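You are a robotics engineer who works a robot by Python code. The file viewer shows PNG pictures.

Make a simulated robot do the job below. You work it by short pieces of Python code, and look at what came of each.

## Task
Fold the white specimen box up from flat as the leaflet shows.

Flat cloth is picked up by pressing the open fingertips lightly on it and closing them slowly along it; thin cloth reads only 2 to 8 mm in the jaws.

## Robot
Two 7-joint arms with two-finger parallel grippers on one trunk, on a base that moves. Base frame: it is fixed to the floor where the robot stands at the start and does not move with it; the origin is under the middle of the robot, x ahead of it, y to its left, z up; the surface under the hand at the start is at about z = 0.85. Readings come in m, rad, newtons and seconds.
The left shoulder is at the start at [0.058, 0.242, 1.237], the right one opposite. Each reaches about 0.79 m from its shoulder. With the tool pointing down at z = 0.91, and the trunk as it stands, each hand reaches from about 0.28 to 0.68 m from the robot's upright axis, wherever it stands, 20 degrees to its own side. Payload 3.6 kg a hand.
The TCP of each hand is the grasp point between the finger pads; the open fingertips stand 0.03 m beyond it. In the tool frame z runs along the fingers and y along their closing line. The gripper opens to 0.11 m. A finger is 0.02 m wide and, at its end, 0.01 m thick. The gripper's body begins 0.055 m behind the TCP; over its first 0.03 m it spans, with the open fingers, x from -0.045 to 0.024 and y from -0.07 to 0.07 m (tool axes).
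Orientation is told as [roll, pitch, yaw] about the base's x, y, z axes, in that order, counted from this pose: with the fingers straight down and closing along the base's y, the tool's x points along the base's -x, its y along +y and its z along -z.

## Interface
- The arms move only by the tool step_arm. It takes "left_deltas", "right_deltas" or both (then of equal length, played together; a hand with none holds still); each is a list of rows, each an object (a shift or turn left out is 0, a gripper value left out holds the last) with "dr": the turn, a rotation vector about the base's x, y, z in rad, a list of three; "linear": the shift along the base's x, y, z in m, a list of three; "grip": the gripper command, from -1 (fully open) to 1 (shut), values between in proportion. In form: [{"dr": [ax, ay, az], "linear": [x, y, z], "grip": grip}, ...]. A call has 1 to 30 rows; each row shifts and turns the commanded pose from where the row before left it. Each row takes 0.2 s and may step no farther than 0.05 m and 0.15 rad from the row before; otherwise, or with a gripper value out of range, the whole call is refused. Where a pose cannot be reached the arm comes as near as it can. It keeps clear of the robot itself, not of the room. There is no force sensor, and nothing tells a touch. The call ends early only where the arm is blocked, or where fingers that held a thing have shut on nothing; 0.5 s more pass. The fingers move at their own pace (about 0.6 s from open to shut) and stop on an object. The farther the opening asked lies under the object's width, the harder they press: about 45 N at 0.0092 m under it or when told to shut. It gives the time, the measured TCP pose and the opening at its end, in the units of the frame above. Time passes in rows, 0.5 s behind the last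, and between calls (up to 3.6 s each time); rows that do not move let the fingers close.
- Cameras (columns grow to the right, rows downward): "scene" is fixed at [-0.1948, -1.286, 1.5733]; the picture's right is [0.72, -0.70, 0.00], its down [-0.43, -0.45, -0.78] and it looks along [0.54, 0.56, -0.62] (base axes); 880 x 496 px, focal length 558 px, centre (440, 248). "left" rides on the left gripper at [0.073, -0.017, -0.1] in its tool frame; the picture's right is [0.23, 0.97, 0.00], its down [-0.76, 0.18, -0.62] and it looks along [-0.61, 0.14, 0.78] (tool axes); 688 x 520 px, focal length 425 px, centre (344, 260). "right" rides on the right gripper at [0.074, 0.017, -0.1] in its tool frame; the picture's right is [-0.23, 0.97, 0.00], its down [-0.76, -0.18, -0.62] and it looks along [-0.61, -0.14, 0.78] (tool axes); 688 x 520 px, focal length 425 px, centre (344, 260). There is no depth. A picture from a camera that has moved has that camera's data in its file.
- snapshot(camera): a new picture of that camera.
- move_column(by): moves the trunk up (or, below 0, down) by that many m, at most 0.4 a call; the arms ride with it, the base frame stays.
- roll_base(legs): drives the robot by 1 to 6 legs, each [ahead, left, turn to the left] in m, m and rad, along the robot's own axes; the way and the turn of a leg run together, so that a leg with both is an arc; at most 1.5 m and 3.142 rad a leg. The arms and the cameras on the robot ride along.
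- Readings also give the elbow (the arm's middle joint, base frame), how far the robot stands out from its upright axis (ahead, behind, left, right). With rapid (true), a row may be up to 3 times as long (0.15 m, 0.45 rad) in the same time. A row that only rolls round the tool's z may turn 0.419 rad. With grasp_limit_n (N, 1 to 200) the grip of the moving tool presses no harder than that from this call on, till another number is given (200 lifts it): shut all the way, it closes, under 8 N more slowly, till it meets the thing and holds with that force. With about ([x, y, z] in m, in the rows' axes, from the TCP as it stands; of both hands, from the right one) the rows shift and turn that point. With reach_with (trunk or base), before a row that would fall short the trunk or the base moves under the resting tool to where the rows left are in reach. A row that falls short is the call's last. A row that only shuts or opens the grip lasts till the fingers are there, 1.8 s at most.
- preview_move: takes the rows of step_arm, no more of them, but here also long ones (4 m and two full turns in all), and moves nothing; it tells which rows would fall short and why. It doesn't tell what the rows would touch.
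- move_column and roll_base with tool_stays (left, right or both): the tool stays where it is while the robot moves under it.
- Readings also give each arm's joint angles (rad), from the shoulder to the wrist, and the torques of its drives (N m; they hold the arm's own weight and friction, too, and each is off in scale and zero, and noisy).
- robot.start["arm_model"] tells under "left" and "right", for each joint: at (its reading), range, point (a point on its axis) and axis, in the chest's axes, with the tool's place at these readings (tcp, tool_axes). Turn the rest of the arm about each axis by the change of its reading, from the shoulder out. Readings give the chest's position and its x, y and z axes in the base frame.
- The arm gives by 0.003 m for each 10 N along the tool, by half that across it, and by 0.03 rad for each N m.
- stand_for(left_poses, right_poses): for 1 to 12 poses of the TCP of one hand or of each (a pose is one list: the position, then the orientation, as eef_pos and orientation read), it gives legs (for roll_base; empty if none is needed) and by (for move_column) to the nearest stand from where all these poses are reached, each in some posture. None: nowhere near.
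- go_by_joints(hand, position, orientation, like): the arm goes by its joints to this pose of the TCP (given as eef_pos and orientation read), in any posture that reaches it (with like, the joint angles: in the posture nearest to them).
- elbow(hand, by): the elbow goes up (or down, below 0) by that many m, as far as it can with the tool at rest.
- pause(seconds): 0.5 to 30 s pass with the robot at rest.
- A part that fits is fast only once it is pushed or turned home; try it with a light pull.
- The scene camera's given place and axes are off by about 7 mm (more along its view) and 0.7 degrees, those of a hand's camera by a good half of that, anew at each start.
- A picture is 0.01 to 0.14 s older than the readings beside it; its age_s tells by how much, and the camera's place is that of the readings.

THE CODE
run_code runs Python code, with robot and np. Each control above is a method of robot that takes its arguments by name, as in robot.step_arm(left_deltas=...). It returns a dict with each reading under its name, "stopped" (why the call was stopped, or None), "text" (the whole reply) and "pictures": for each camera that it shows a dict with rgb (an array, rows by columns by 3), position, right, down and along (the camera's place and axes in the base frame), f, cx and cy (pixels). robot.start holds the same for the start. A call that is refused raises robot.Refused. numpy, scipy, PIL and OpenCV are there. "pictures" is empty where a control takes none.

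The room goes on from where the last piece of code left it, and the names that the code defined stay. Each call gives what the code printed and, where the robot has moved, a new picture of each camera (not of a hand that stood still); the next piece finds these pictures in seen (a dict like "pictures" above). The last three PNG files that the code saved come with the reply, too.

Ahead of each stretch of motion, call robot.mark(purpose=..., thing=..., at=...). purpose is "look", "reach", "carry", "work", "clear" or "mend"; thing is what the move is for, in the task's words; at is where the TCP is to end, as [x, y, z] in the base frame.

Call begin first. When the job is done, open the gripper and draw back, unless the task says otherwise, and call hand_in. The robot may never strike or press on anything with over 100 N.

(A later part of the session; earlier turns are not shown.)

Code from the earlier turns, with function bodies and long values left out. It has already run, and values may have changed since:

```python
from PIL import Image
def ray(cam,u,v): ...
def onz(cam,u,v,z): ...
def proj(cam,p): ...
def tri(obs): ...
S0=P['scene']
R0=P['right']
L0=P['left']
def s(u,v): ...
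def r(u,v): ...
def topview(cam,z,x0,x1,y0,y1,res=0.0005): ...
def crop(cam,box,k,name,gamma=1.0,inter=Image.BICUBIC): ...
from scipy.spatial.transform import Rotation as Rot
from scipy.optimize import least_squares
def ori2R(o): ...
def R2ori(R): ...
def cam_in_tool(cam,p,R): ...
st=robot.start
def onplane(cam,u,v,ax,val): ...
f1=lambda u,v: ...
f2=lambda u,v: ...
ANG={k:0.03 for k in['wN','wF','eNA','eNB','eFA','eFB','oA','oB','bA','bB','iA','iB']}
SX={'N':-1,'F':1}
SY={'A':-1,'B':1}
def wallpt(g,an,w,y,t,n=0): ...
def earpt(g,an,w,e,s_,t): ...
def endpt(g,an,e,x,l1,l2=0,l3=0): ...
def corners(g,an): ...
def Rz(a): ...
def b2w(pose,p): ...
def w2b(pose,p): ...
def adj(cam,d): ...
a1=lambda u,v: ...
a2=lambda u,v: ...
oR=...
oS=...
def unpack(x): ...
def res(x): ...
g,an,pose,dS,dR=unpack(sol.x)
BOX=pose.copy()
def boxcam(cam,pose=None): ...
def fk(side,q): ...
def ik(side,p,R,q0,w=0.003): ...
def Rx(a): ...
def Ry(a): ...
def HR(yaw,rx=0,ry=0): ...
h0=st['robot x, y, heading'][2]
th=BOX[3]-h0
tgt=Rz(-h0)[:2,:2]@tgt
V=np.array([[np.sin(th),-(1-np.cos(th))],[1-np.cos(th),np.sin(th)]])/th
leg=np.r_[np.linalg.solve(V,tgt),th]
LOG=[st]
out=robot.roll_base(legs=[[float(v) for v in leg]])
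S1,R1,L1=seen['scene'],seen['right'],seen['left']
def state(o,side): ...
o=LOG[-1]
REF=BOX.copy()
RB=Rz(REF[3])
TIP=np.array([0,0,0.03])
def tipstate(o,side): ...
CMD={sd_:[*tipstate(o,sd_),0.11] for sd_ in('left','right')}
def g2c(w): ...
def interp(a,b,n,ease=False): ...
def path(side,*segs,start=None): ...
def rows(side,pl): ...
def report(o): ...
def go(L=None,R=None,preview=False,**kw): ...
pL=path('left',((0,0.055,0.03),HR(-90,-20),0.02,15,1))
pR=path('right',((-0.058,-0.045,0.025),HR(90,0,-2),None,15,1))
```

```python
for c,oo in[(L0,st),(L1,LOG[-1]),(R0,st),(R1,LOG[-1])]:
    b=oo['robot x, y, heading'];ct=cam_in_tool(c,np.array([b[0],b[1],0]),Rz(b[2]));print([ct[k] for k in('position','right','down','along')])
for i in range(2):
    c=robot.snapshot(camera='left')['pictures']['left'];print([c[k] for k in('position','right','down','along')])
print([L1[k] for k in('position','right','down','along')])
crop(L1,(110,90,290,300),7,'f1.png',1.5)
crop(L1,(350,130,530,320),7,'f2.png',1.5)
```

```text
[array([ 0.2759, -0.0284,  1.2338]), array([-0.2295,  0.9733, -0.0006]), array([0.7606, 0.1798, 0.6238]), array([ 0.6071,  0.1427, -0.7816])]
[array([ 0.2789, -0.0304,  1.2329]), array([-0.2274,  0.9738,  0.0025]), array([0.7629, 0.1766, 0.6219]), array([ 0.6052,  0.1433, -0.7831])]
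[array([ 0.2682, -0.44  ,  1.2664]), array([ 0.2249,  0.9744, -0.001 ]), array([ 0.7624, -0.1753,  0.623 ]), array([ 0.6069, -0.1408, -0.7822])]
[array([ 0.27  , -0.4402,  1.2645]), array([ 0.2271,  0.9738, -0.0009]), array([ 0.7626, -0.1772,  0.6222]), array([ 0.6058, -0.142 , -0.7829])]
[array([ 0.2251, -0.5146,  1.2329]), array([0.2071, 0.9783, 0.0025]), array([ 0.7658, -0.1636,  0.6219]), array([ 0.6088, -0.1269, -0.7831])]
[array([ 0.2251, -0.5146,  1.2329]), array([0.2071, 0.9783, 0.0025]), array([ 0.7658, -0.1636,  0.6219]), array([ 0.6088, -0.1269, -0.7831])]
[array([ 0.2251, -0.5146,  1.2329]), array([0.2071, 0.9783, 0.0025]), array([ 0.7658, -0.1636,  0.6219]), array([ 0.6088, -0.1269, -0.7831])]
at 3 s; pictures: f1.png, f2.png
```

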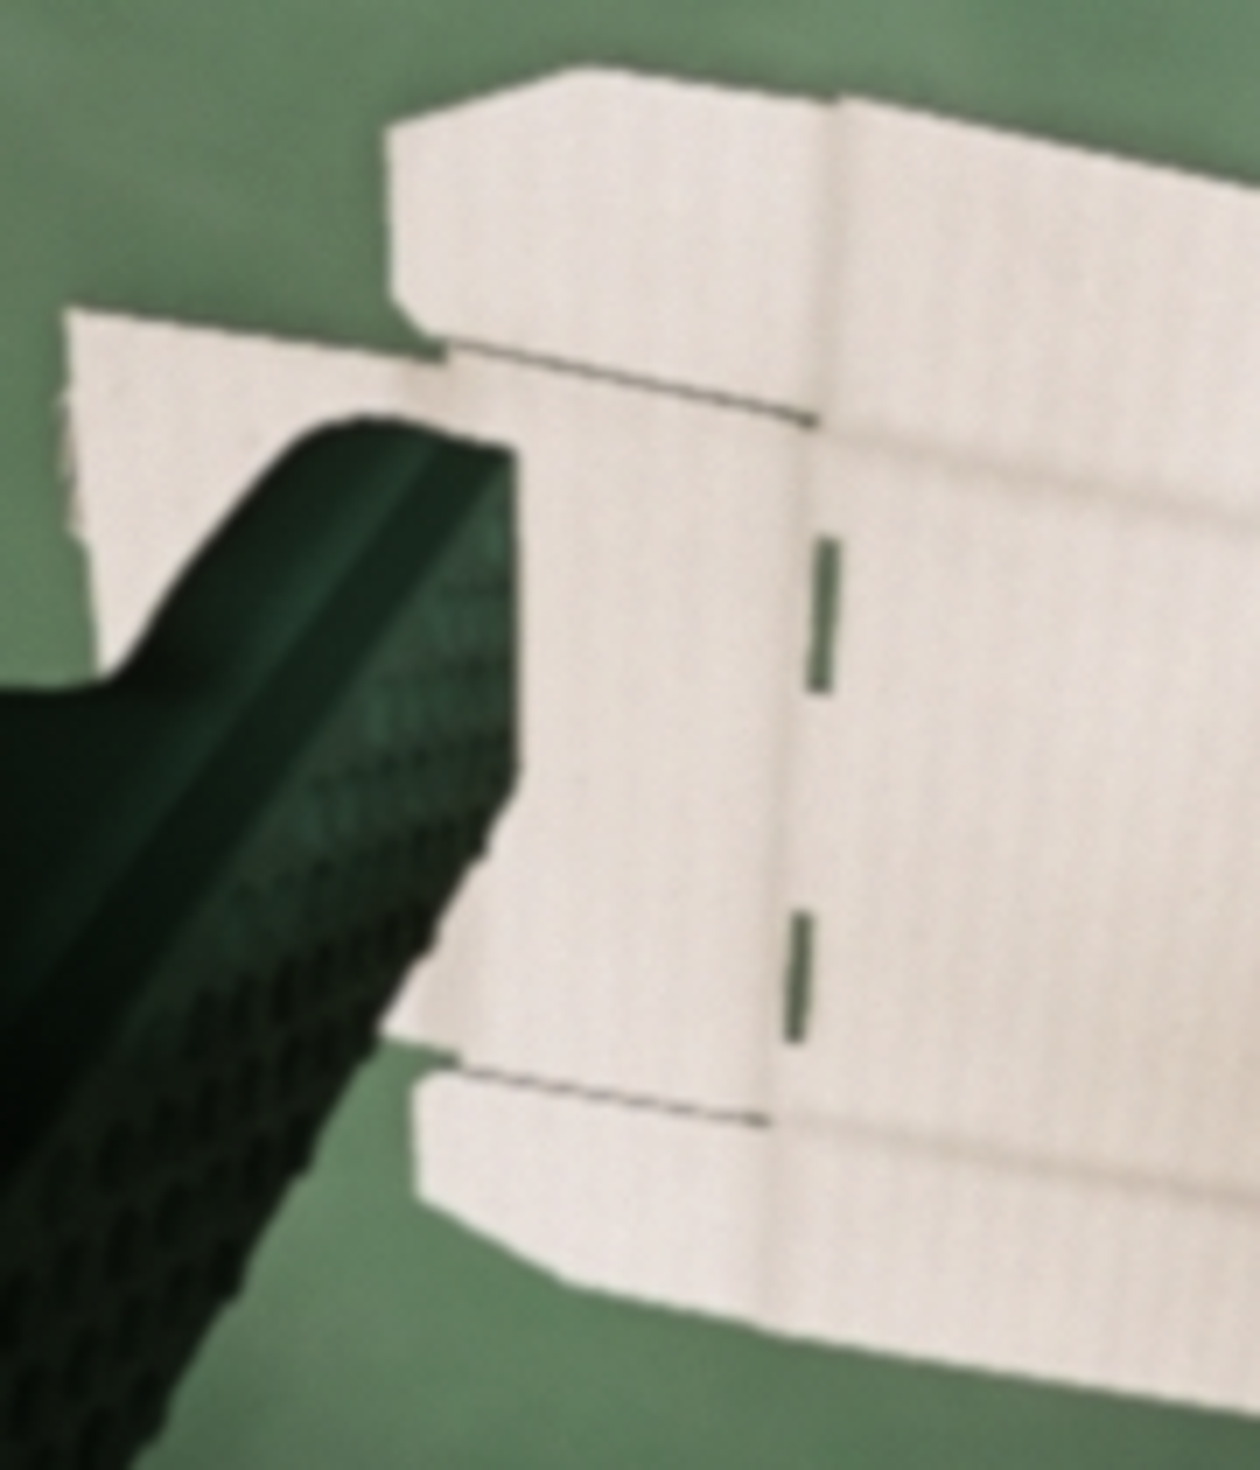

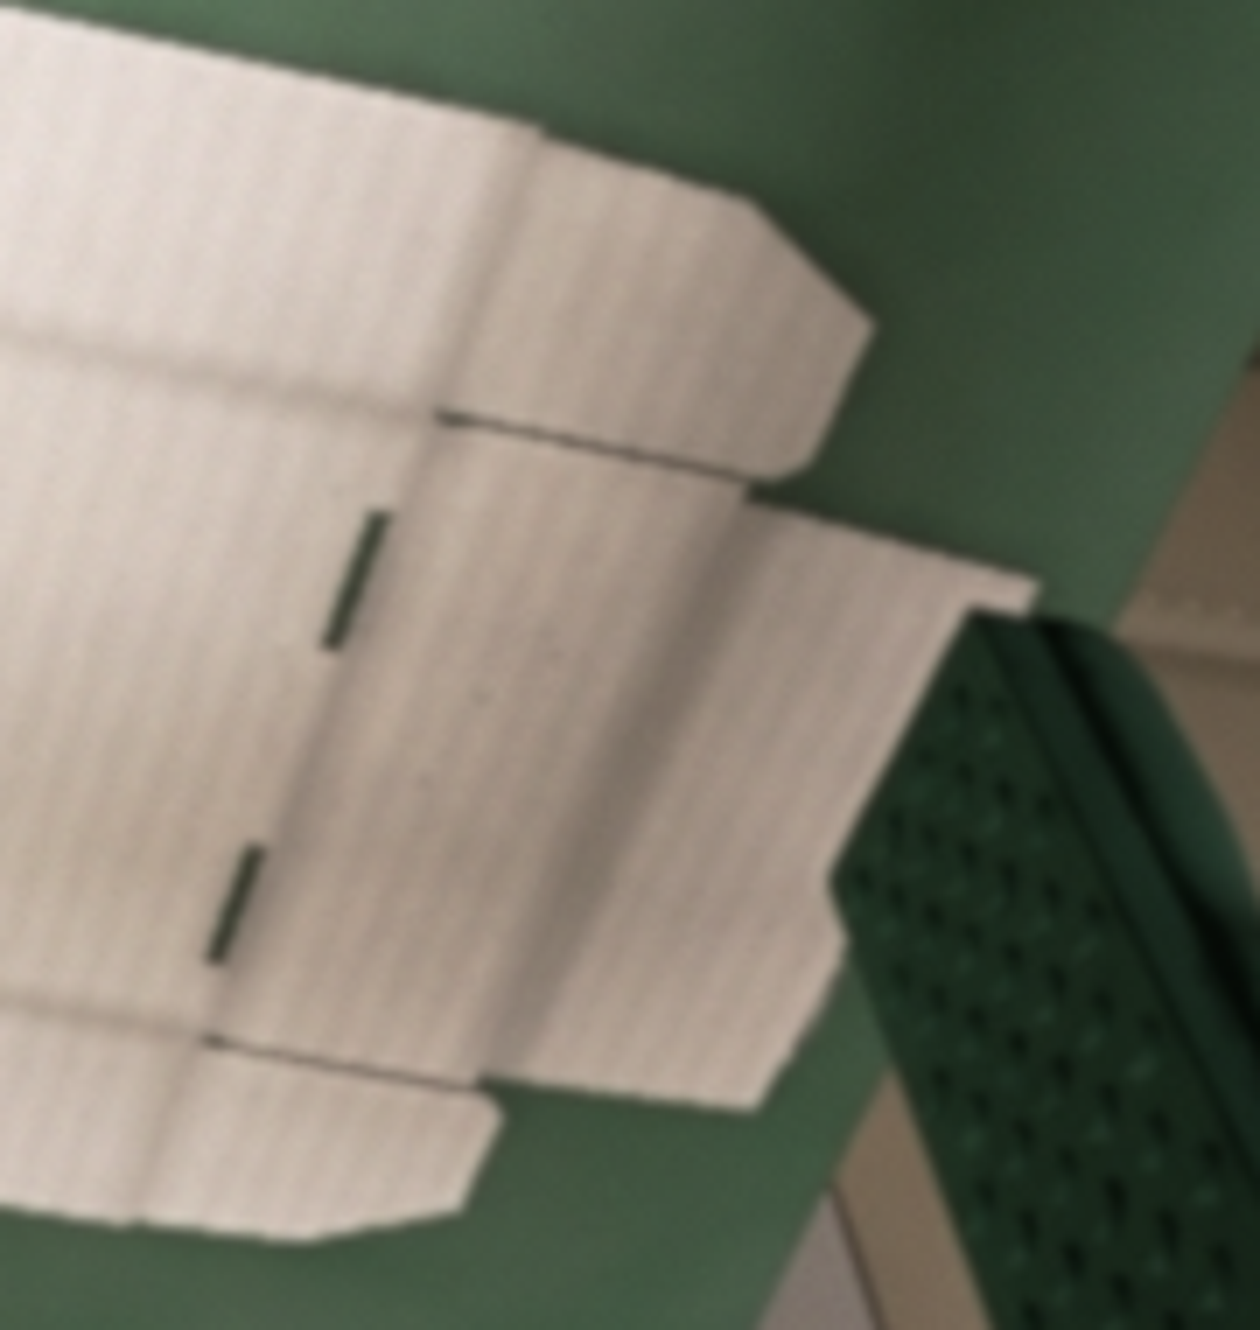

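```python
def mark(purpose,thing,pl):
    p,R,w=pl[-1];robot.mark(purpose=purpose,thing=thing,at=[float(v) for v in b2w(REF,p-R@TIP)])
pL=path('left',((0,0.055,0.02),HR(-90,-20),0.024,15,1))
pR=path('right',((-0.058,-0.045,0.016),HR(90,0,-2),None,15,1))
mark('reach','white specimen box',pR)
o=go(pL,pR);print(o['text'],list(o['pictures']))
```

```text
t 7.1 stopped None
left tip [-0.9 54.7 19.7] err [-0.9 -0.3 -0.3] roterr deg [-0.28  0.16 -0.04] open 0.0241 q [ 1.23  0.41 -1.38  1.36  1.8  -1.43 -0.28] tq [15.45, 0.71, 6.03, 2.69, 0.17, 0.26, 0.09]
right tip [-58.1 -43.6  15.7] err [-0.1  1.4 -0.3] roterr deg [ 0.06 -0.12 -0.24] open 0.1101 q [ 0.88  0.19 -0.97  1.57  1.57 -2.33  0.29] tq [16.48, -2.59, 4.22, 3.21, 0.02, -0.06, -0.01]
t: 7.1
left_eef_pos: [0.483, -0.5368, 0.8975]
left_orientation: [-0.003, -0.354, -2.009]
left_opening: 0.0241
left_joint angles: [1.225, 0.41, -1.382, 1.365, 1.801, -1.429, -0.281]
left_joint torques: [15.45, 0.71, 6.03, 2.69, 0.17, 0.26, 0.09]
left_elbow: [0.4265, -0.2015, 1.1123]
right_eef_pos: [0.3839, -0.6104, 0.8953]
right_orientation: [-0.037, -0.001, 1.128]
right_opening: 0.1101
right_joint angles: [0.876, 0.187, -0.97, 1.573, 1.574, -2.33, 0.293]
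right_joint torques: [16.48, -2.59, 4.22, 3.21, 0.02, -0.06, -0.01]
right_elbow: [0.131, -0.7414, 1.0238]
left joints allow a turn about the tool's z of: [2.793, -3.316]
right joints allow a turn about the tool's z of: [2.618, -3.142]
trunk travel left (down, up): [-0.352, 0.411]
robot x, y, heading: [-0.0145, -0.3685, -0.438]
stands out: [0.576, 0.307, 0.412, 0.347]
chest position: [0.0209, -0.3872, 1.2386]
chest axes: [[0.9007, -0.4214, -0.1055], [0.4238, 0.9058, 0.0], [0.0955, -0.0447, 0.9944]] []
at 7 s; pictures: scene, right, left
```

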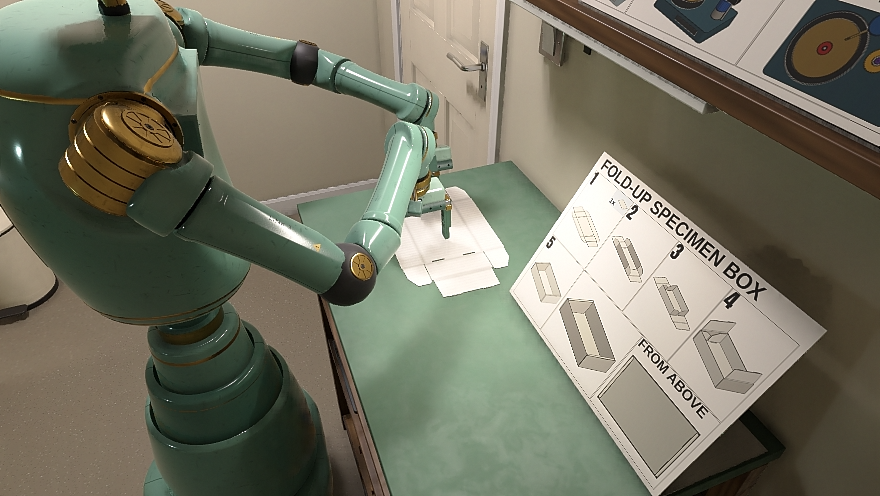

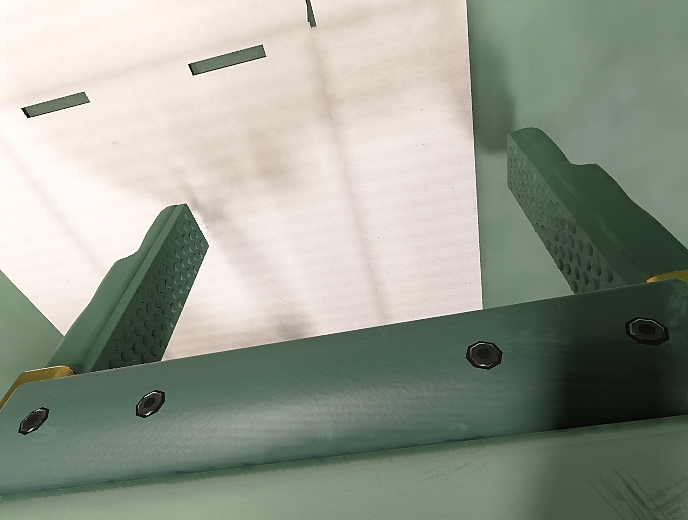

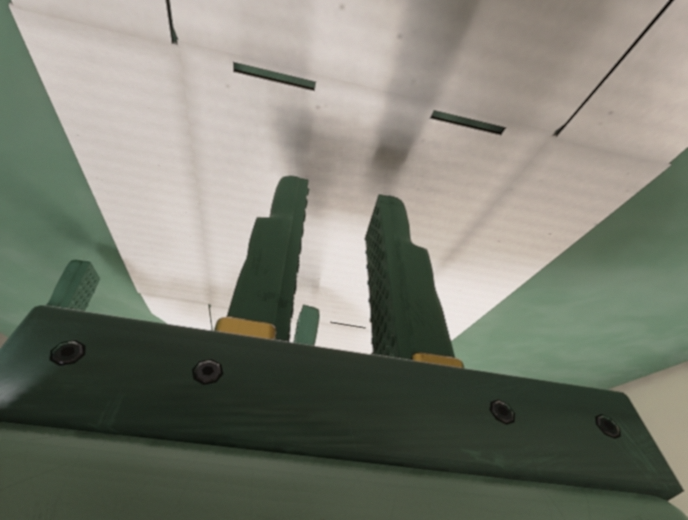

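```python
S2,R2,L2=seen['scene'],seen['right'],seen['left']
def montage(items,name,cols=None):
    # items: (cam, (x0,y0,x1,y1), k, gamma)
    from PIL import ImageDraw
    ims=[]
    for cam,box,k,gm in items:
        a=cam['rgb'] if isinstance(cam,dict) else cam
        a=(255*(a/255.)**gm).astype(np.uint8)
        im=Image.fromarray(a).crop(box);im=im.resize((int(im.width*k),int(im.height*k)),Image.BICUBIC);ims.append(im)
    W=max(i.width for i in ims);Hh=sum(i.height for i in ims)
    M=Image.new('RGB',(W,Hh));y=0
    for im in ims: M.paste(im,(0,y));y+=im.height
    M.save(name)
montage([(R2,(10,85,110,125),14,1),(R2,(180,38,280,78),14,1),(R2,(260,0,360,35),14,1)],'f1.png')
montage([(L2,(225,55,325,95),14,1),(L2,(420,102,520,142),14,1),(L2,(280,300,380,340),14,1)],'f2.png')
crop(L2,(30,240,230,345),8,'f3.png',0.8)
```

```text
at 7 s; pictures: f1.png, f2.png, f3.png
```

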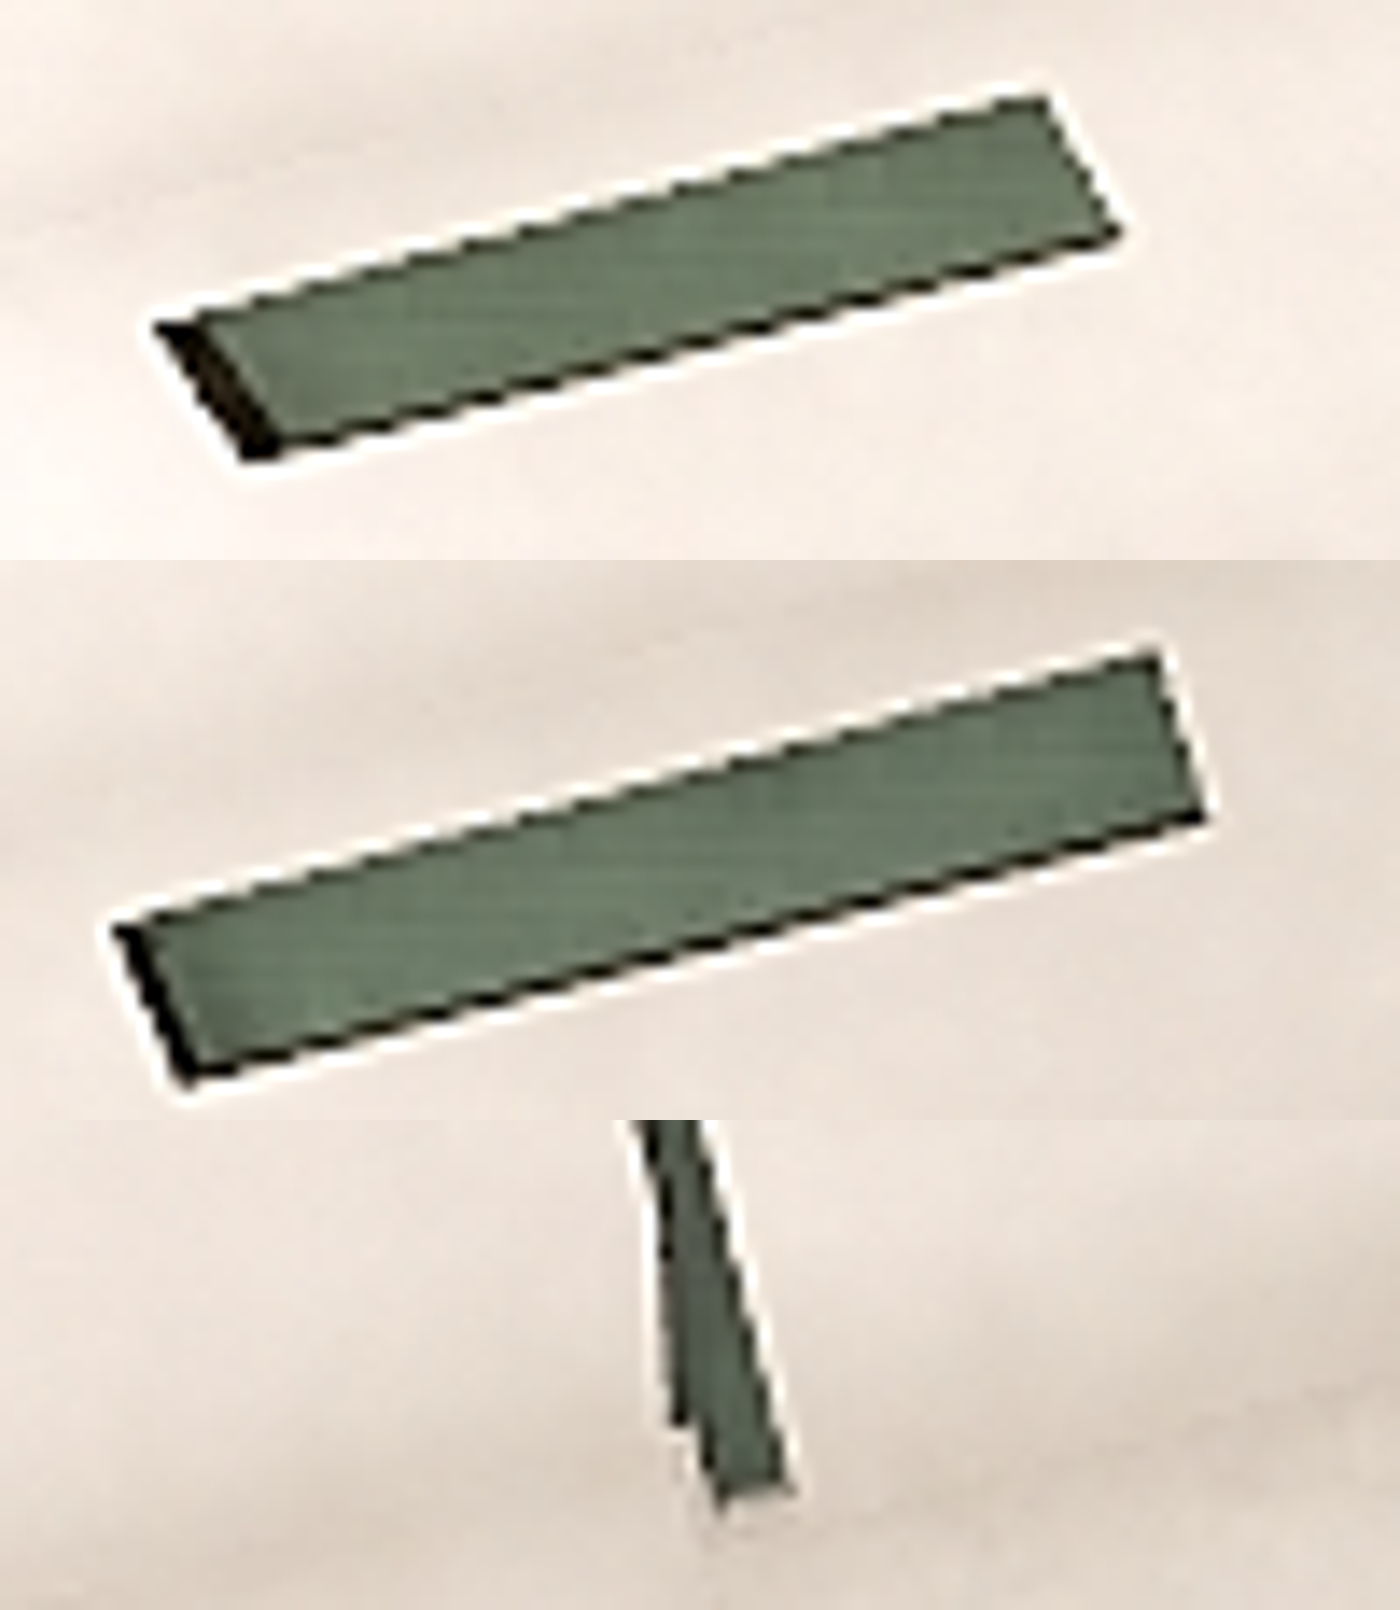

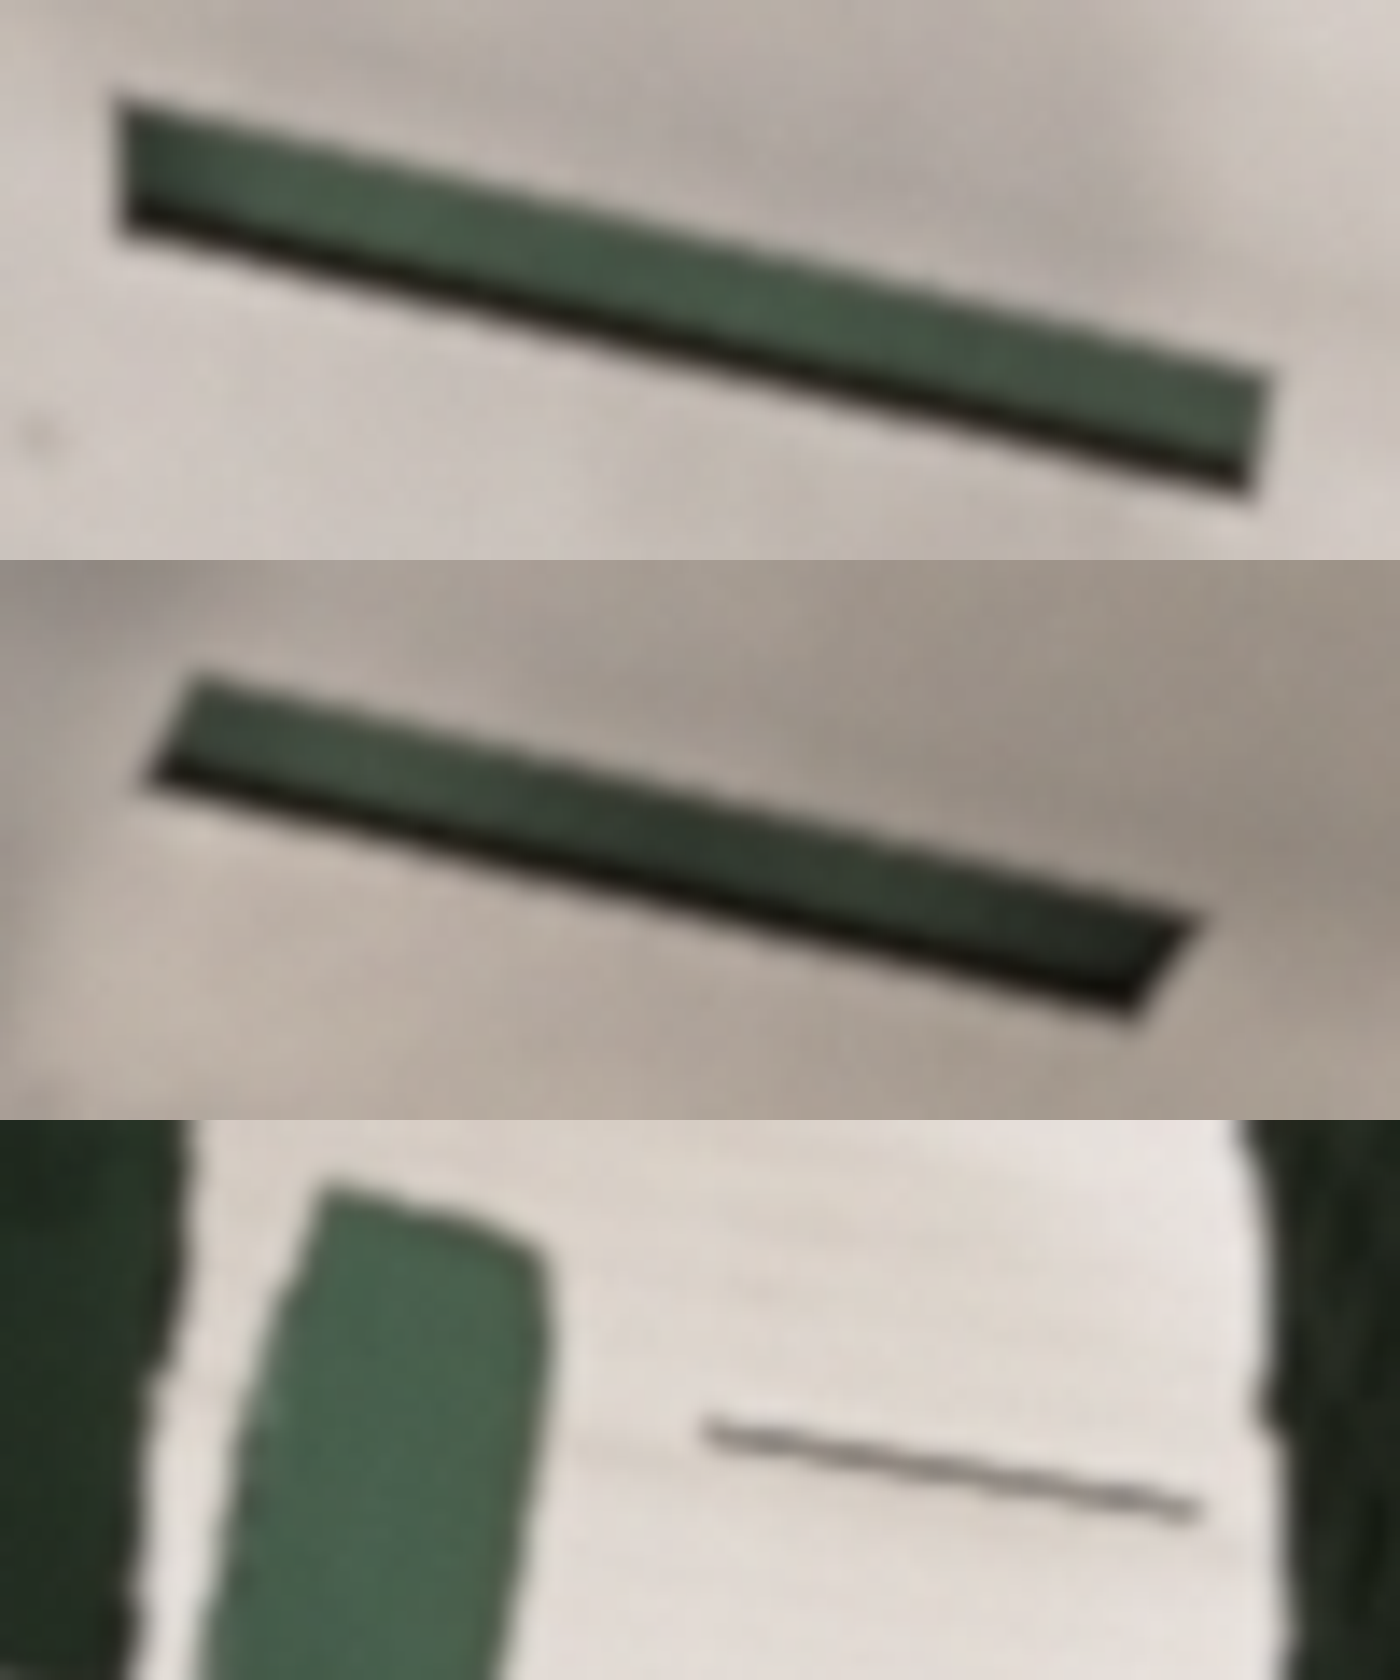

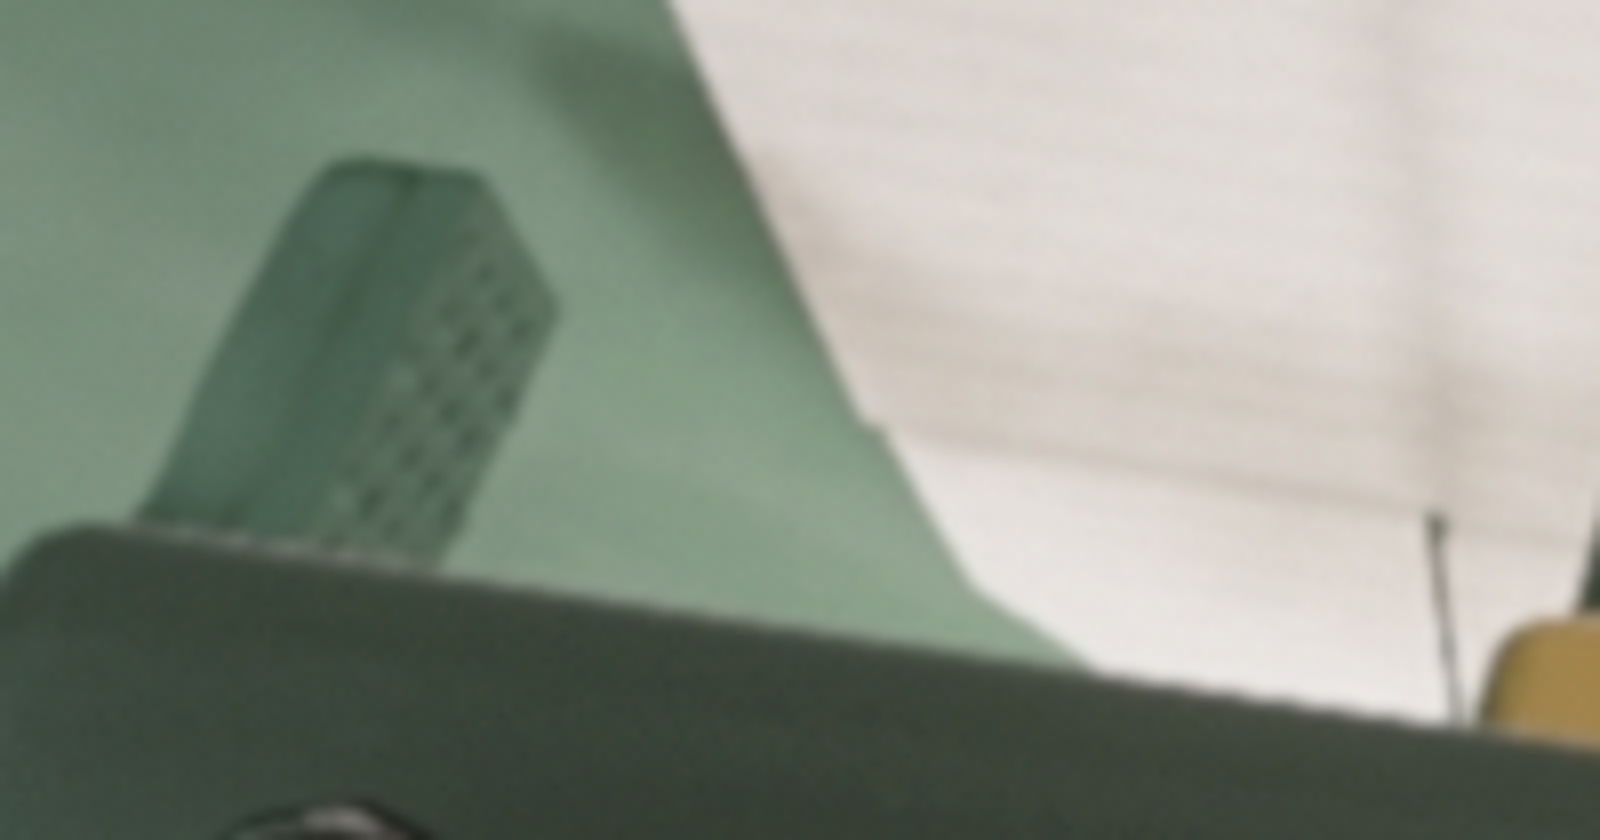

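```python
G=dict(g);G.update(wb=0.006,hi=0.0441,eo=0.0015,e0t=0.0445,sx0=0.020,sx1=0.046,sy0=0.087,sy1=0.0915,at=0.0577)
FLAT={k:0. for k in ANG}
def corners(g,an):
    C={}
    for w in'NF':
        for e in'AB':
            k=w+e;sx=SX[w];sy=SY[e]
            C['root'+k]=np.array([sx*g['a'],sy*g['b'],0])
            C['w0'+k]=wallpt(g,an,w,sy*(g['b']-g['eo']),0)
            C['wc'+k]=wallpt(g,an,w,sy*(g['b']-g['eo']),g['h'])
            C['e0'+k]=earpt(g,an,w,e,0,g['e0t'])
            C['e1'+k]=earpt(g,an,w,e,g['e1s'],g['e1t']);C['e2'+k]=earpt(g,an,w,e,g['e2s'],g['e2t'])
            C['e3'+k]=earpt(g,an,w,e,g['e2s'],g['e3t']);C['e4'+k]=earpt(g,an,w,e,g['e4s'],g['t0']);C['e5'+k]=earpt(g,an,w,e,0,g['t0'])
            C['oc'+k]=endpt(g,an,e,sx*g['ao'],g['ho']);C['b0'+k]=endpt(g,an,e,sx*g['ai'],g['ho'])
            C['b1'+k]=endpt(g,an,e,sx*g['ai'],g['ho'],g['wb']);C['tip'+k]=endpt(g,an,e,sx*g['at'],g['ho'],g['wb'],g['hi'])
            for i in'01':
                for j in'01': C['s'+i+j+k]=np.array([sx*g['sx'+i],sy*g['sy'+j],0])
                C['sm'+i+k]=np.array([sx*g['sx'+i],sy*(g['sy0']+g['sy1'])/2,0])
    return C
from scipy.ndimage import map_coordinates,gaussian_filter
def edgepts(cam,p0,p1,n=10,rng=4,ch=0):
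    im=gaussian_filter(cam['rgb'][...,ch].astype(float),0.8);p0=np.array(p0,float);p1=np.array(p1,float)
    t=(p1-p0)/np.linalg.norm(p1-p0);nn=np.array([-t[1],t[0]]);ss=np.arange(-rng,rng+.01,0.1);o=[]
    for f in np.linspace(0,1,n):
        c=p0+(p1-p0)*f
        pr=np.mean([map_coordinates(im,(c+t*k+ss[:,None]*nn-0.5).T[::-1],order=3,mode='nearest') for k in(-3,-1.5,0,1.5,3)],0)
        o.append(c+nn*ss[np.argmax(np.abs(np.gradient(pr)))])
    return np.array(o)
def orth(M): U,_,Vt=np.linalg.svd(M);return U@Vt
NOM={'left':(np.array([0.073,-0.0172,-0.1002]),orth(np.array([[0.2275,0.9738,0],[-0.761,0.1778,-0.624],[-0.6077,0.142,0.7813]]).T)),
     'right':(np.array([0.074,0.0173,-0.1]),orth(np.array([[-0.2278,0.9737,0],[-0.761,-0.178,-0.6238],[-0.6073,-0.1422,0.7816]]).T))}
def mkcam(p,M,like): 
    c=dict(like);c['position']=p;c['right'],c['down'],c['along']=M.T;return c
def handcam(side,tip,R,dm,like):
    p0,M0=NOM[side];return mkcam(tip-R@TIP+R@(p0+dm[:3]),R@M0@Rot.from_rotvec(dm[3:]).as_matrix(),like)
def tip_from_cam(side,cam):
    cb=boxcam(cam,REF);M=orth(np.stack([cb['right'],cb['down'],cb['along']],1));R=M@NOM[side][1].T
    return cb['position']-R@NOM[side][0]+R@TIP,R
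def meas(side,o,cam):
    p1,R1_=tipstate(o,side);p2,R2_=tip_from_cam(side,cam);return (p1+p2)/2,orth(R1_+R2_)
b1=lambda u,v:(110+u/7,90+v/7);b2=lambda u,v:(350+u/7,130+v/7)
oL1={'wcNA':b1(838,92),'e1NA':b1(580,65),'e2NA':b1(383,130),'e3NA':b1(391,298),'e4NA':b1(427,335),'b0NA':b1(447,364),'tipNA':b1(62,306),'e3FA':b1(412,1085),'e2FA':b1(418,1196),'e1FA':b1(570,1284),
 'sm1NA':b1(828,537),'sm0NA':b1(819,693),'sm0FA':b1(802,911),'sm1FA':b1(794,1043),
 'wcNB':b2(546,127),'e1NB':b2(750,199),'e2NB':b2(878,324),'e3NB':b2(812,465),'b0NB':b2(747,501),'tipNB':b2(1045,580),'tipFB':b2(755,1111),'e3FB':b2(505,1115),'e2FB':b2(461,1210),'e1FB':b2(308,1243),'wcFB':b2(130,1226),
 'sm1NB':b2(381,511),'sm0NB':b2(329,651),'sm0FB':b2(257,846),'sm1FB':b2(214,965)}
m=lambda x0,y0,row:(lambda u,v:(x0+u/14,y0+(v-560*row)/14))
c1,c2=m(10,85,0),m(180,38,1)
oR2={'s11FA':c1(148,322),'s10FA':c1(243,467),'s01FA':c1(1045,88),'s00FA':c1(1127,238),'s01NA':c2(108,925),'s00NA':c2(178,1092),'s11NA':c2(1160,647),'s10NA':c2(1210,822)}
c1,c2,c3=m(225,55,0),m(420,102,1),m(280,300,2);c4=lambda u,v:(30+u/8,240+v/8)
oL2={'s11NB':c1(112,93),'s10NB':c1(118,238),'s01NB':c1(1275,372),'s00NB':c1(1254,503),'s01FB':c2(197,668),'s00FB':c2(137,790),'s11FB':c2(1213,914),'s10FB':c2(1133,1027),
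 'sm0FA':c3(703,1431),'sm1FA':c3(1203,1511),'wcNA':c4(862,423),'e1NA':c4(975,590)}
fL={(1,-1):b1(515,452),(-1,-1):b1(521,778),(1,1):b2(972,606),(-1,1):b2(829,880)}
fR={(1,1):f1(167,140),(-1,1):f1(165,462),(1,-1):f2(1000,86),(-1,-1):f2(1133,335)}
fRinL={(-1,1):c4(483,177),(1,1):c4(560,303),(-1,-1):c3(325,1180)}
eR2={('wcNA','wcNB'):edgepts(R2,(467.3,10),(482.5,300)),('wcFA','wcFB'):edgepts(R2,(6,275),(58,330),4)}
eL2={('wcNA','wcNB'):edgepts(L2,(15,15),(134,285)),('wcFA','wcFB'):edgepts(L2,(660,173),(462,335))}
oR0={k:v for k,v in oR.items() if k[:4]!='root'};oR0.update({'sm1NA':a1(860,592),'sm0NA':a1(872,760),'sm0FA':a1(889,992),'sm1FA':a1(899,1133),'sm1NB':a2(301,559),'sm0NB':a2(270,710),'sm0FB':a2(226,920),'sm1FB':a2(198,1050)})
oS0={k:v for k,v in oS.items() if k[:4]!='root'}
views=[('right',R0,meas('right',LOG[0],R0),oR0,{},0.6),('left',L1,meas('left',LOG[1],L1),oL1,{},0.4),('right',R2,meas('right',LOG[2],R2),oR2,eR2,0.4),('left',L2,meas('left',LOG[2],L2),oL2,eL2,0.4)]
for v in views: print(v[0],v[2][0])
gk=['h','e1s','e1t','e2s','e2t','e3t','e4s','t0','ho','ao','hi','ai','at','eo','sx0','sx1','sy0','sy1']
def linedist(cam,P,Q,uv):
    n=np.cross(P-cam['position'],Q-cam['position']);l=np.array([n@cam['right'],n@cam['down'],n@cam['along']*cam['f']])
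    uv=np.atleast_2d(uv);return((uv[:,0]-cam['cx'])*l[0]+(uv[:,1]-cam['cy'])*l[1]+l[2])/np.hypot(l[0],l[1])
def padc(tip,R,w,k,fg): return tip+R@np.array([k[0]*fg[0],k[1]*(w/2+fg[1]),fg[2]])
def unpack(x):
    g=dict(G);g.update(zip(gk,x));r_=x[len(gk):]
    return g,r_[:4],r_[4:10],{'left':r_[10:16],'right':r_[16:22]},r_[22:25],r_[25:].reshape(-1,6)
def res(x,verbose=False):
    g,pose,dS,dm,fg,dv=unpack(x);C={k:b2w(pose,v) for k,v in corners(g,FLAT).items()};o=[]
    cam=adj(boxcam(S0,REF),dS)
    for k,uv in oS0.items(): o+=list((proj(cam,C[k])-uv)/0.7)
    T=[(v[2][0]+d[:3],Rot.from_rotvec(d[3:]).as_matrix()@v[2][1]) for v,d in zip(views,dv)]
    for i,((side,like,_,ob,ed,sg),d) in enumerate(zip(views,dv)):
        cam=handcam(side,*T[i],dm[side],like);n0=len(o)
        for k,uv in ob.items(): o+=list((proj(cam,C[k])-uv)/sg)
        for(k1,k2),uv in ed.items(): o+=list(linedist(cam,C[k1],C[k2],uv)/sg)
        if i<2:
            for k,uv in(fR,fL)[i].items(): o+=list((proj(cam,padc(*T[i],0.11,k,fg))-uv)/0.5)
        if i==3:
            for k,uv in fRinL.items(): o+=list((proj(cam,padc(*T[2],0.11,k,fg))-uv)/0.5)
        o+=list(d[:3]/0.0007)+list(d[3:]/0.0017)
        if verbose: print(i,np.round(o[n0:],1),T[i][0])
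    o+=list(dS[:3]/0.006)+list(dS[3:]/0.009)
    for sd_ in dm: o+=list(dm[sd_][:3]/0.003)+list(dm[sd_][3:]/0.006)
    o+=[fg[2]/0.001,(fg[1]-0.0005)/0.0007]
    return np.array(o)
x0=np.r_[[G[k] for k in gk],np.zeros(22),[0.0095,0,0],np.zeros(24)]
sol=least_squares(res,x0,x_scale=0.001);g,pose,dS,DM,FG,dv=unpack(sol.x);res(sol.x,True)
sd=unpack(np.sqrt(np.diag(np.linalg.inv(sol.jac.T@sol.jac))))
print({k:round(float(v)*1000,1) for k,v in g.items()});print('pose',pose,sd[1]);print(dS,DM,FG,sd[4],dv)
```

```text
right [-0.163   0.0785  0.2864]
left [-0.1713 -0.0059  0.2528]
right [-0.0582 -0.0429  0.0162]
left [-0.0005  0.0551  0.0196]
0 [-0.5 -0.1  0.6 -0.   0.   0.4  0.4  0.3  0.9  0.1 -1.  -0.1 -0.8  0.1 -0.5 -0.1  0.1  0.2  0.6 -0.3  0.4  0.2  0.8 -0.1 -0.1 -0.4 -0.2  0.4  0.2
 -0.1  0.1 -0.2  0.8  0.4  0.4  0.5  0.7 -0.2  0.1  0.3  0.3  0.6 -0.1 -0.2  0.2 -0.2 -0.5  0.  -0.8  0.2 -0.4 -0.   0.4 -0.2 -0.  -0.7 -0.5  0.5
 -1.  -0.5  0.1  0.6  0.2  0.1  0.1  0.1 -0.1  0.1 -0.2  0.1 -0.2 -0.2 -0.4 -0.2 -0.3 -0.2 -0.  -0.7 -0.5  1.7 -0.  -1.9 -0.4 -0.6  0.4  0.2  0.8
  0.1 -0.2  0.1 -0.1 -0.2] [-0.1624  0.0786  0.2863]
1 [ 0.5  0.8  0.7 -0.4  0.5 -0.9 -0.6 -0.3 -0.8 -0.1 -0.5  0.4  0.3 -0.   0.2  0.2 -0.8 -0.3 -0.7 -0.1  0.5  0.  -0.2  0.6  0.5  0.5  0.1  0.7 -1.
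 -0.   1.   0.2 -0.5  0.2 -0.1 -0.8 -0.6 -0.5 -0.4  0.2  0.8  0.4 -0.   0.8  0.2  0.  -0.4 -0.4  0.4  0.4  0.4 -0.4  0.4 -0.3  0.4 -0.4 -0.  -0.4
  0.6 -0.9 -0.6  1.   0.   0.2 -0.  -0.1 -0.5 -0.1  0.4 -0.5 -0.6 -0.1] [-0.1716 -0.006   0.2531]
2 [ 0.1  0.5  0.8 -0.4 -1.1  0.4  0.1  0.   0.4  0.1  0.5 -1.  -1.4  0.7 -0.4 -0.1  0.4  0.6  0.6  0.3 -0.2  0.2  0.2 -0.4 -0.4  0.1 -0.3 -0.   0.
  0.1 -0.2 -0.2  0.4 -0.1 -0.1  0.1] [-0.0584 -0.043   0.0164]
3 [-0.1 -0.4 -0.9 -0.2  0.7 -0.2 -0.1  0.8 -0.4  0.1 -0.4  0.1  0.5 -0.   0.5  0.2 -0.8  0.4  0.3  0.6  0.4  0.7 -0.1 -0.9  0.6  0.1 -0.1 -0.4 -0.4
 -0.3 -0.3 -0.3 -0.8 -0.  -0.3 -0.2  0.4  0.2  0.3  0.1  0.2  0.3  0.1  0.2 -0.8 -1.1 -0.1  1.7  0.  -0.  -0.1  0.1 -0.5  0.5 -0.4  0.2] [-0.0006  0.0551  0.0193]
{'a': 62.7, 'b': 94.8, 'h': 45.6, 'e1s': 32.2, 'e1t': 42.1, 'e2s': 57.1, 'e2t': 28.0, 'e3t': 4.8, 'e4s': 52.5, 't0': 0.4, 'ho': 49.0, 'ao': 62.0, 'wb': 6.0, 'hi': 44.0, 'ai': 59.3, 'eo': 0.9, 'e0t': 44.5, 'sx0': 19.5, 'sx1': 45.3, 'sy0': 89.6, 'sy1': 93.2, 'at': 56.3}
pose [ 0.0023 -0.      0.0011 -0.0015] [0.0005 0.0004 0.001  0.0015]
[ 0.0001  0.0011  0.0088 -0.0098 -0.0071 -0.001 ] {'left': array([ 0.0095,  0.0004, -0.005 , -0.0002, -0.0023,  0.0019]), 'right': array([-0.0006, -0.0003, -0.0017,  0.0044, -0.0009,  0.0029])} [0.0096 0.001  0.0005] [0.0001 0.0002 0.0009] [[ 0.0006  0.0001 -0.0002  0.0002 -0.0001 -0.0003]
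 [-0.0004 -0.0001  0.0003 -0.0009 -0.0009 -0.0002]
 [-0.0001 -0.0001  0.0003 -0.0002 -0.0002  0.0001]
 [-0.0001  0.     -0.0003  0.0008 -0.0007  0.0004]]
at 7 s; pictures: none, as the robot has not moved
```

```python
G=g;POSE=pose.copy();SC=adj(boxcam(S0,REF),dS)
T=[(v[2][0]+d[:3],Rot.from_rotvec(d[3:]).as_matrix()@v[2][1]) for v,d in zip(views,dv)]
cams=[cam_in_tool(handcam(v[0],*t,DM[v[0]],v[1]),POSE[:3],Rz(POSE[3])) for v,t in zip(views,T)]
def prof(cam,xs,ys,axis):
    X,Y=np.meshgrid(xs,ys,indexing='ij');uv=proj(cam,np.stack([X,Y,0*X],-1))-0.5
    return map_coordinates(cam['rgb'].mean(2),[uv[...,1],uv[...,0]],order=1).mean(axis)
ys=np.arange(0.088,0.104,0.0005);print(np.c_[ys*1000,prof(cams[3],np.arange(-0.017,0.017,0.0005),ys,0),prof(cams[2],np.arange(-0.017,0.017,0.0005),-ys,0),prof(cams[3],np.arange(-0.1,-0.07,0.0005),ys,0)].round(1))
xs=np.arange(0.056,0.068,0.0005);print(np.c_[xs*1000,prof(cams[3],-xs,np.arange(0,0.08,0.0005),1),prof(cams[3],xs,np.arange(0.03,0.08,0.0005),1),prof(cams[2],-xs,np.arange(-0.08,0.0,0.0005),1)].round(1))
ys=np.arange(0.138,0.156,0.001);print(np.c_[ys*1000,prof(cams[1],np.arange(-0.04,0.04,0.0005),ys,0)].round(1).T)
for k in[(1,1),(-1,1),(1,-1),(-1,-1)]: print(k,w2b(POSE,padc(*T[2],0.11,k,FG)),w2b(POSE,padc(*T[3],0.024,k,FG)))
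for i,sd_ in((2,'right'),(3,'left')): print(T[i][0]-CMD[sd_][0],np.degrees(Rot.from_matrix(T[i][1]@CMD[sd_][1].T).as_rotvec()))
Image.fromarray(np.hstack([topview(cams[2],0,-0.075,-0.035,-0.105,-0.085,0.00004),topview(cams[3],0,-0.075,-0.035,0.085,0.105,0.00004)])).save('f1.png')
```

```text
[[ 88.  180.5 235.2 196.1]
 [ 88.5 181.9 235.5 194.4]
 [ 89.  183.5 235.8 192.3]
 [ 89.5 184.8 236.  190.3]
 [ 90.  185.7 236.5 188.6]
 [ 90.5 185.7 236.5 187.1]
 [ 91.  185.  236.2 186.2]
 [ 91.5 183.8 236.1 185.3]
 [ 92.  182.1 235.1 184.6]
 [ 92.5 180.1 234.6 183.6]
 [ 93.  177.7 233.4 182.1]
 [ 93.5 175.  232.  178.8]
 [ 94.  172.5 230.5 176.2]
 [ 94.5 170.1 228.4 177.9]
 [ 95.  167.9 225.8 180.4]
 [ 95.5 166.8 224.3 183. ]
 [ 96.  168.9 223.5 185.1]
 [ 96.5 171.  225.1 186.9]
 [ 97.  172.2 227.6 188.5]
 [ 97.5 173.5 230.1 186.5]
 [ 98.  174.4 232.4 174.8]
 [ 98.5 175.  234.3 162.6]
 [ 99.  175.3 236.1 150.2]
 [ 99.5 175.7 237.1 137.6]
 [100.  176.2 238.1 127.9]
 [100.5 176.9 239.  114.9]
 [101.  178.  239.6 102.1]
 [101.5 179.1 240.4  89.5]
 [102.  180.  240.6  76.9]
 [102.5 180.9 240.8  64.2]
 [103.  181.4 241.5  54.9]
 [103.5 181.4 242.4  42.2]]
[[ 56.  200.4 178.3 223.1]
 [ 56.5 199.2 176.7 221.5]
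 [ 57.  197.9 175.  220. ]
 [ 57.5 196.4 173.5 218.8]
 [ 58.  195.  171.9 217.4]
 [ 58.5 193.4 170.1 215.9]
 [ 59.  191.8 168.1 214.3]
 [ 59.5 190.1 166.2 212.6]
 [ 60.  188.4 164.3 210.8]
 [ 60.5 187.1 162.7 208.7]
 [ 61.  186.5 161.1 208. ]
 [ 61.5 187.4 160.7 210.4]
 [ 62.  189.1 161.7 212.3]
 [ 62.5 190.7 163.1 214. ]
 [ 63.  192.2 164.6 215.7]
 [ 63.5 193.6 166.1 217.2]
 [ 64.  195.1 167.8 218.7]
 [ 64.5 196.4 169.5 220.1]
 [ 65.  197.8 171.  221.3]
 [ 65.5 199.1 172.5 222.6]
 [ 66.  200.4 174.  223.9]
 [ 66.5 201.6 175.5 225.2]
 [ 67.  202.4 176.4 226. ]
 [ 67.5 202.7 177.1 226.1]
 [ 68.  202.6 177.7 226.4]]
[[138.  139.  140.  141.  142.  143.  144.  145.  146.  147.  148.  149.  150.  151.  152.  153.  154.  155. ]
 [166.7 163.1 160.1 157.3 154.5 152.  150.8 151.2 151.7 152.2 153.4 156.2 160.3 164.9 169.3 172.3 173.4 172.8]]
(1, 1) [-0.1166 -0.0525  0.0128] [0.01   0.064  0.0143]
(-1, 1) [-0.1166 -0.0334  0.0128] [0.0101 0.046  0.021 ]
(1, -1) [-0.0047 -0.0528  0.0169] [-0.016   0.064   0.0144]
(-1, -1) [-0.0046 -0.0336  0.0169] [-0.016  0.046  0.021]
[-0.0004  0.002   0.0004] [-0.0008 -0.0915 -0.203 ]
[-0.0006  0.0001 -0.0007] [-0.1979  0.0804 -0.0283]
at 7 s; pictures: f1.png
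```

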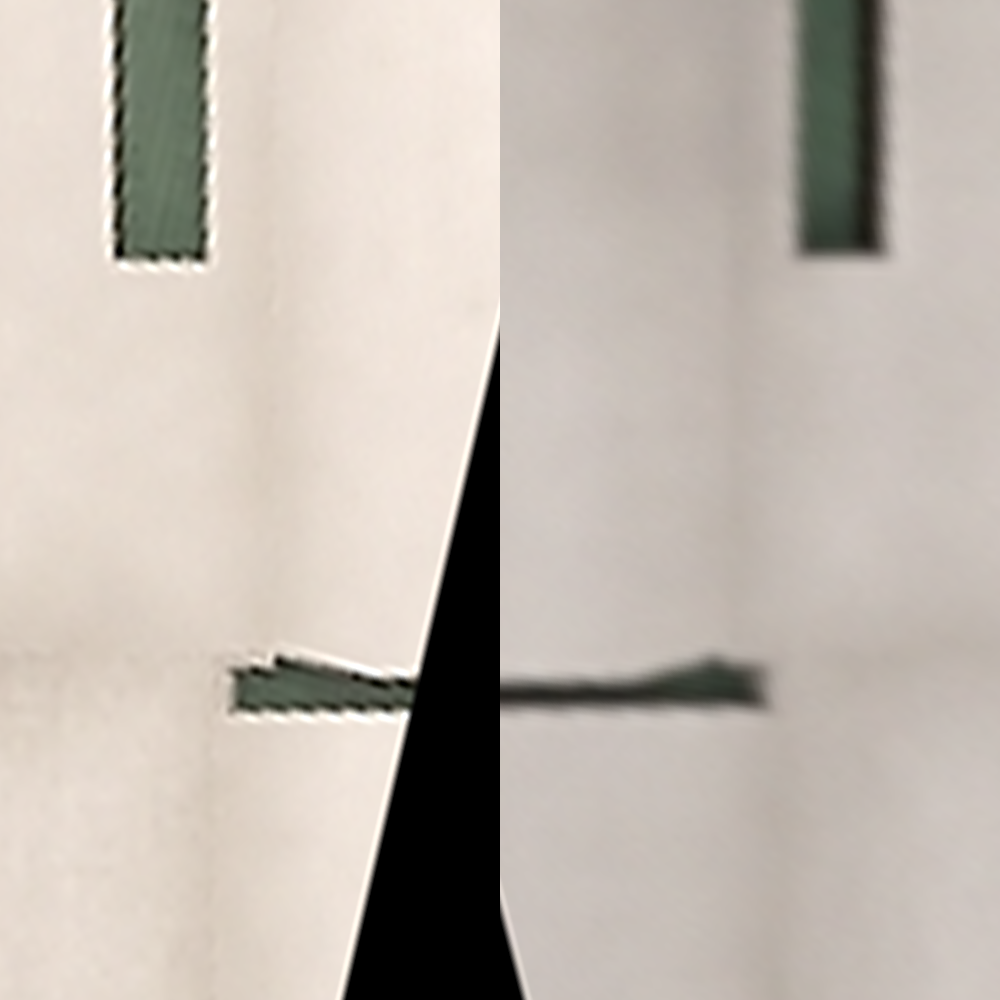

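```python
G.update(a=0.0611,b=0.0958,eo=0.0019,h=0.0472,e0t=0.046,e1t=0.0437,e2t=0.0296,e3t=0.0064,t0=0.0023,ho=0.048,wb=0.0045,hi=0.0455)
def move_rel(side,d,n,R=None,w=None): return path(side,(CMD[side][0]+np.array(d),R,w,n))
pL=path('left',(CMD['left'][0]+[0.002,0,-0.012],None,None,2),(CMD['left'][0]+[0.002,0,-0.018],None,None,3))
pR=path('right',(CMD['right'][0]+[0.005,0,-0.011],None,None,3),(CMD['right'][0]+[0.0055,0,-0.0147],None,None,2))
mark('reach','white specimen box: floor and near long wall',pR)
o=go(pL,pR)
```

```text
t 8.4 stopped None
left tip [ 1.1 54.7  5.2] err [-0.9 -0.3  3.2] roterr deg [-0.4   0.05 -0.12] open 0.0241 q [ 1.2   0.39 -1.38  1.32  1.78 -1.4  -0.32] tq [13.23, 0.97, 4.73, 1.5, -0.27, 0.02, 0.01]
right tip [-54.3 -42.7   2.4] err [-1.8  2.3  1.1] roterr deg [-0.06 -0.06 -0.19] open 0.1101 q [ 0.86  0.17 -0.96  1.52  1.5  -2.27  0.22] tq [14.72, -3.12, 3.21, 2.88, -0.16, 0.01, -0.04]
at 8 s; pictures: scene, right, left
```

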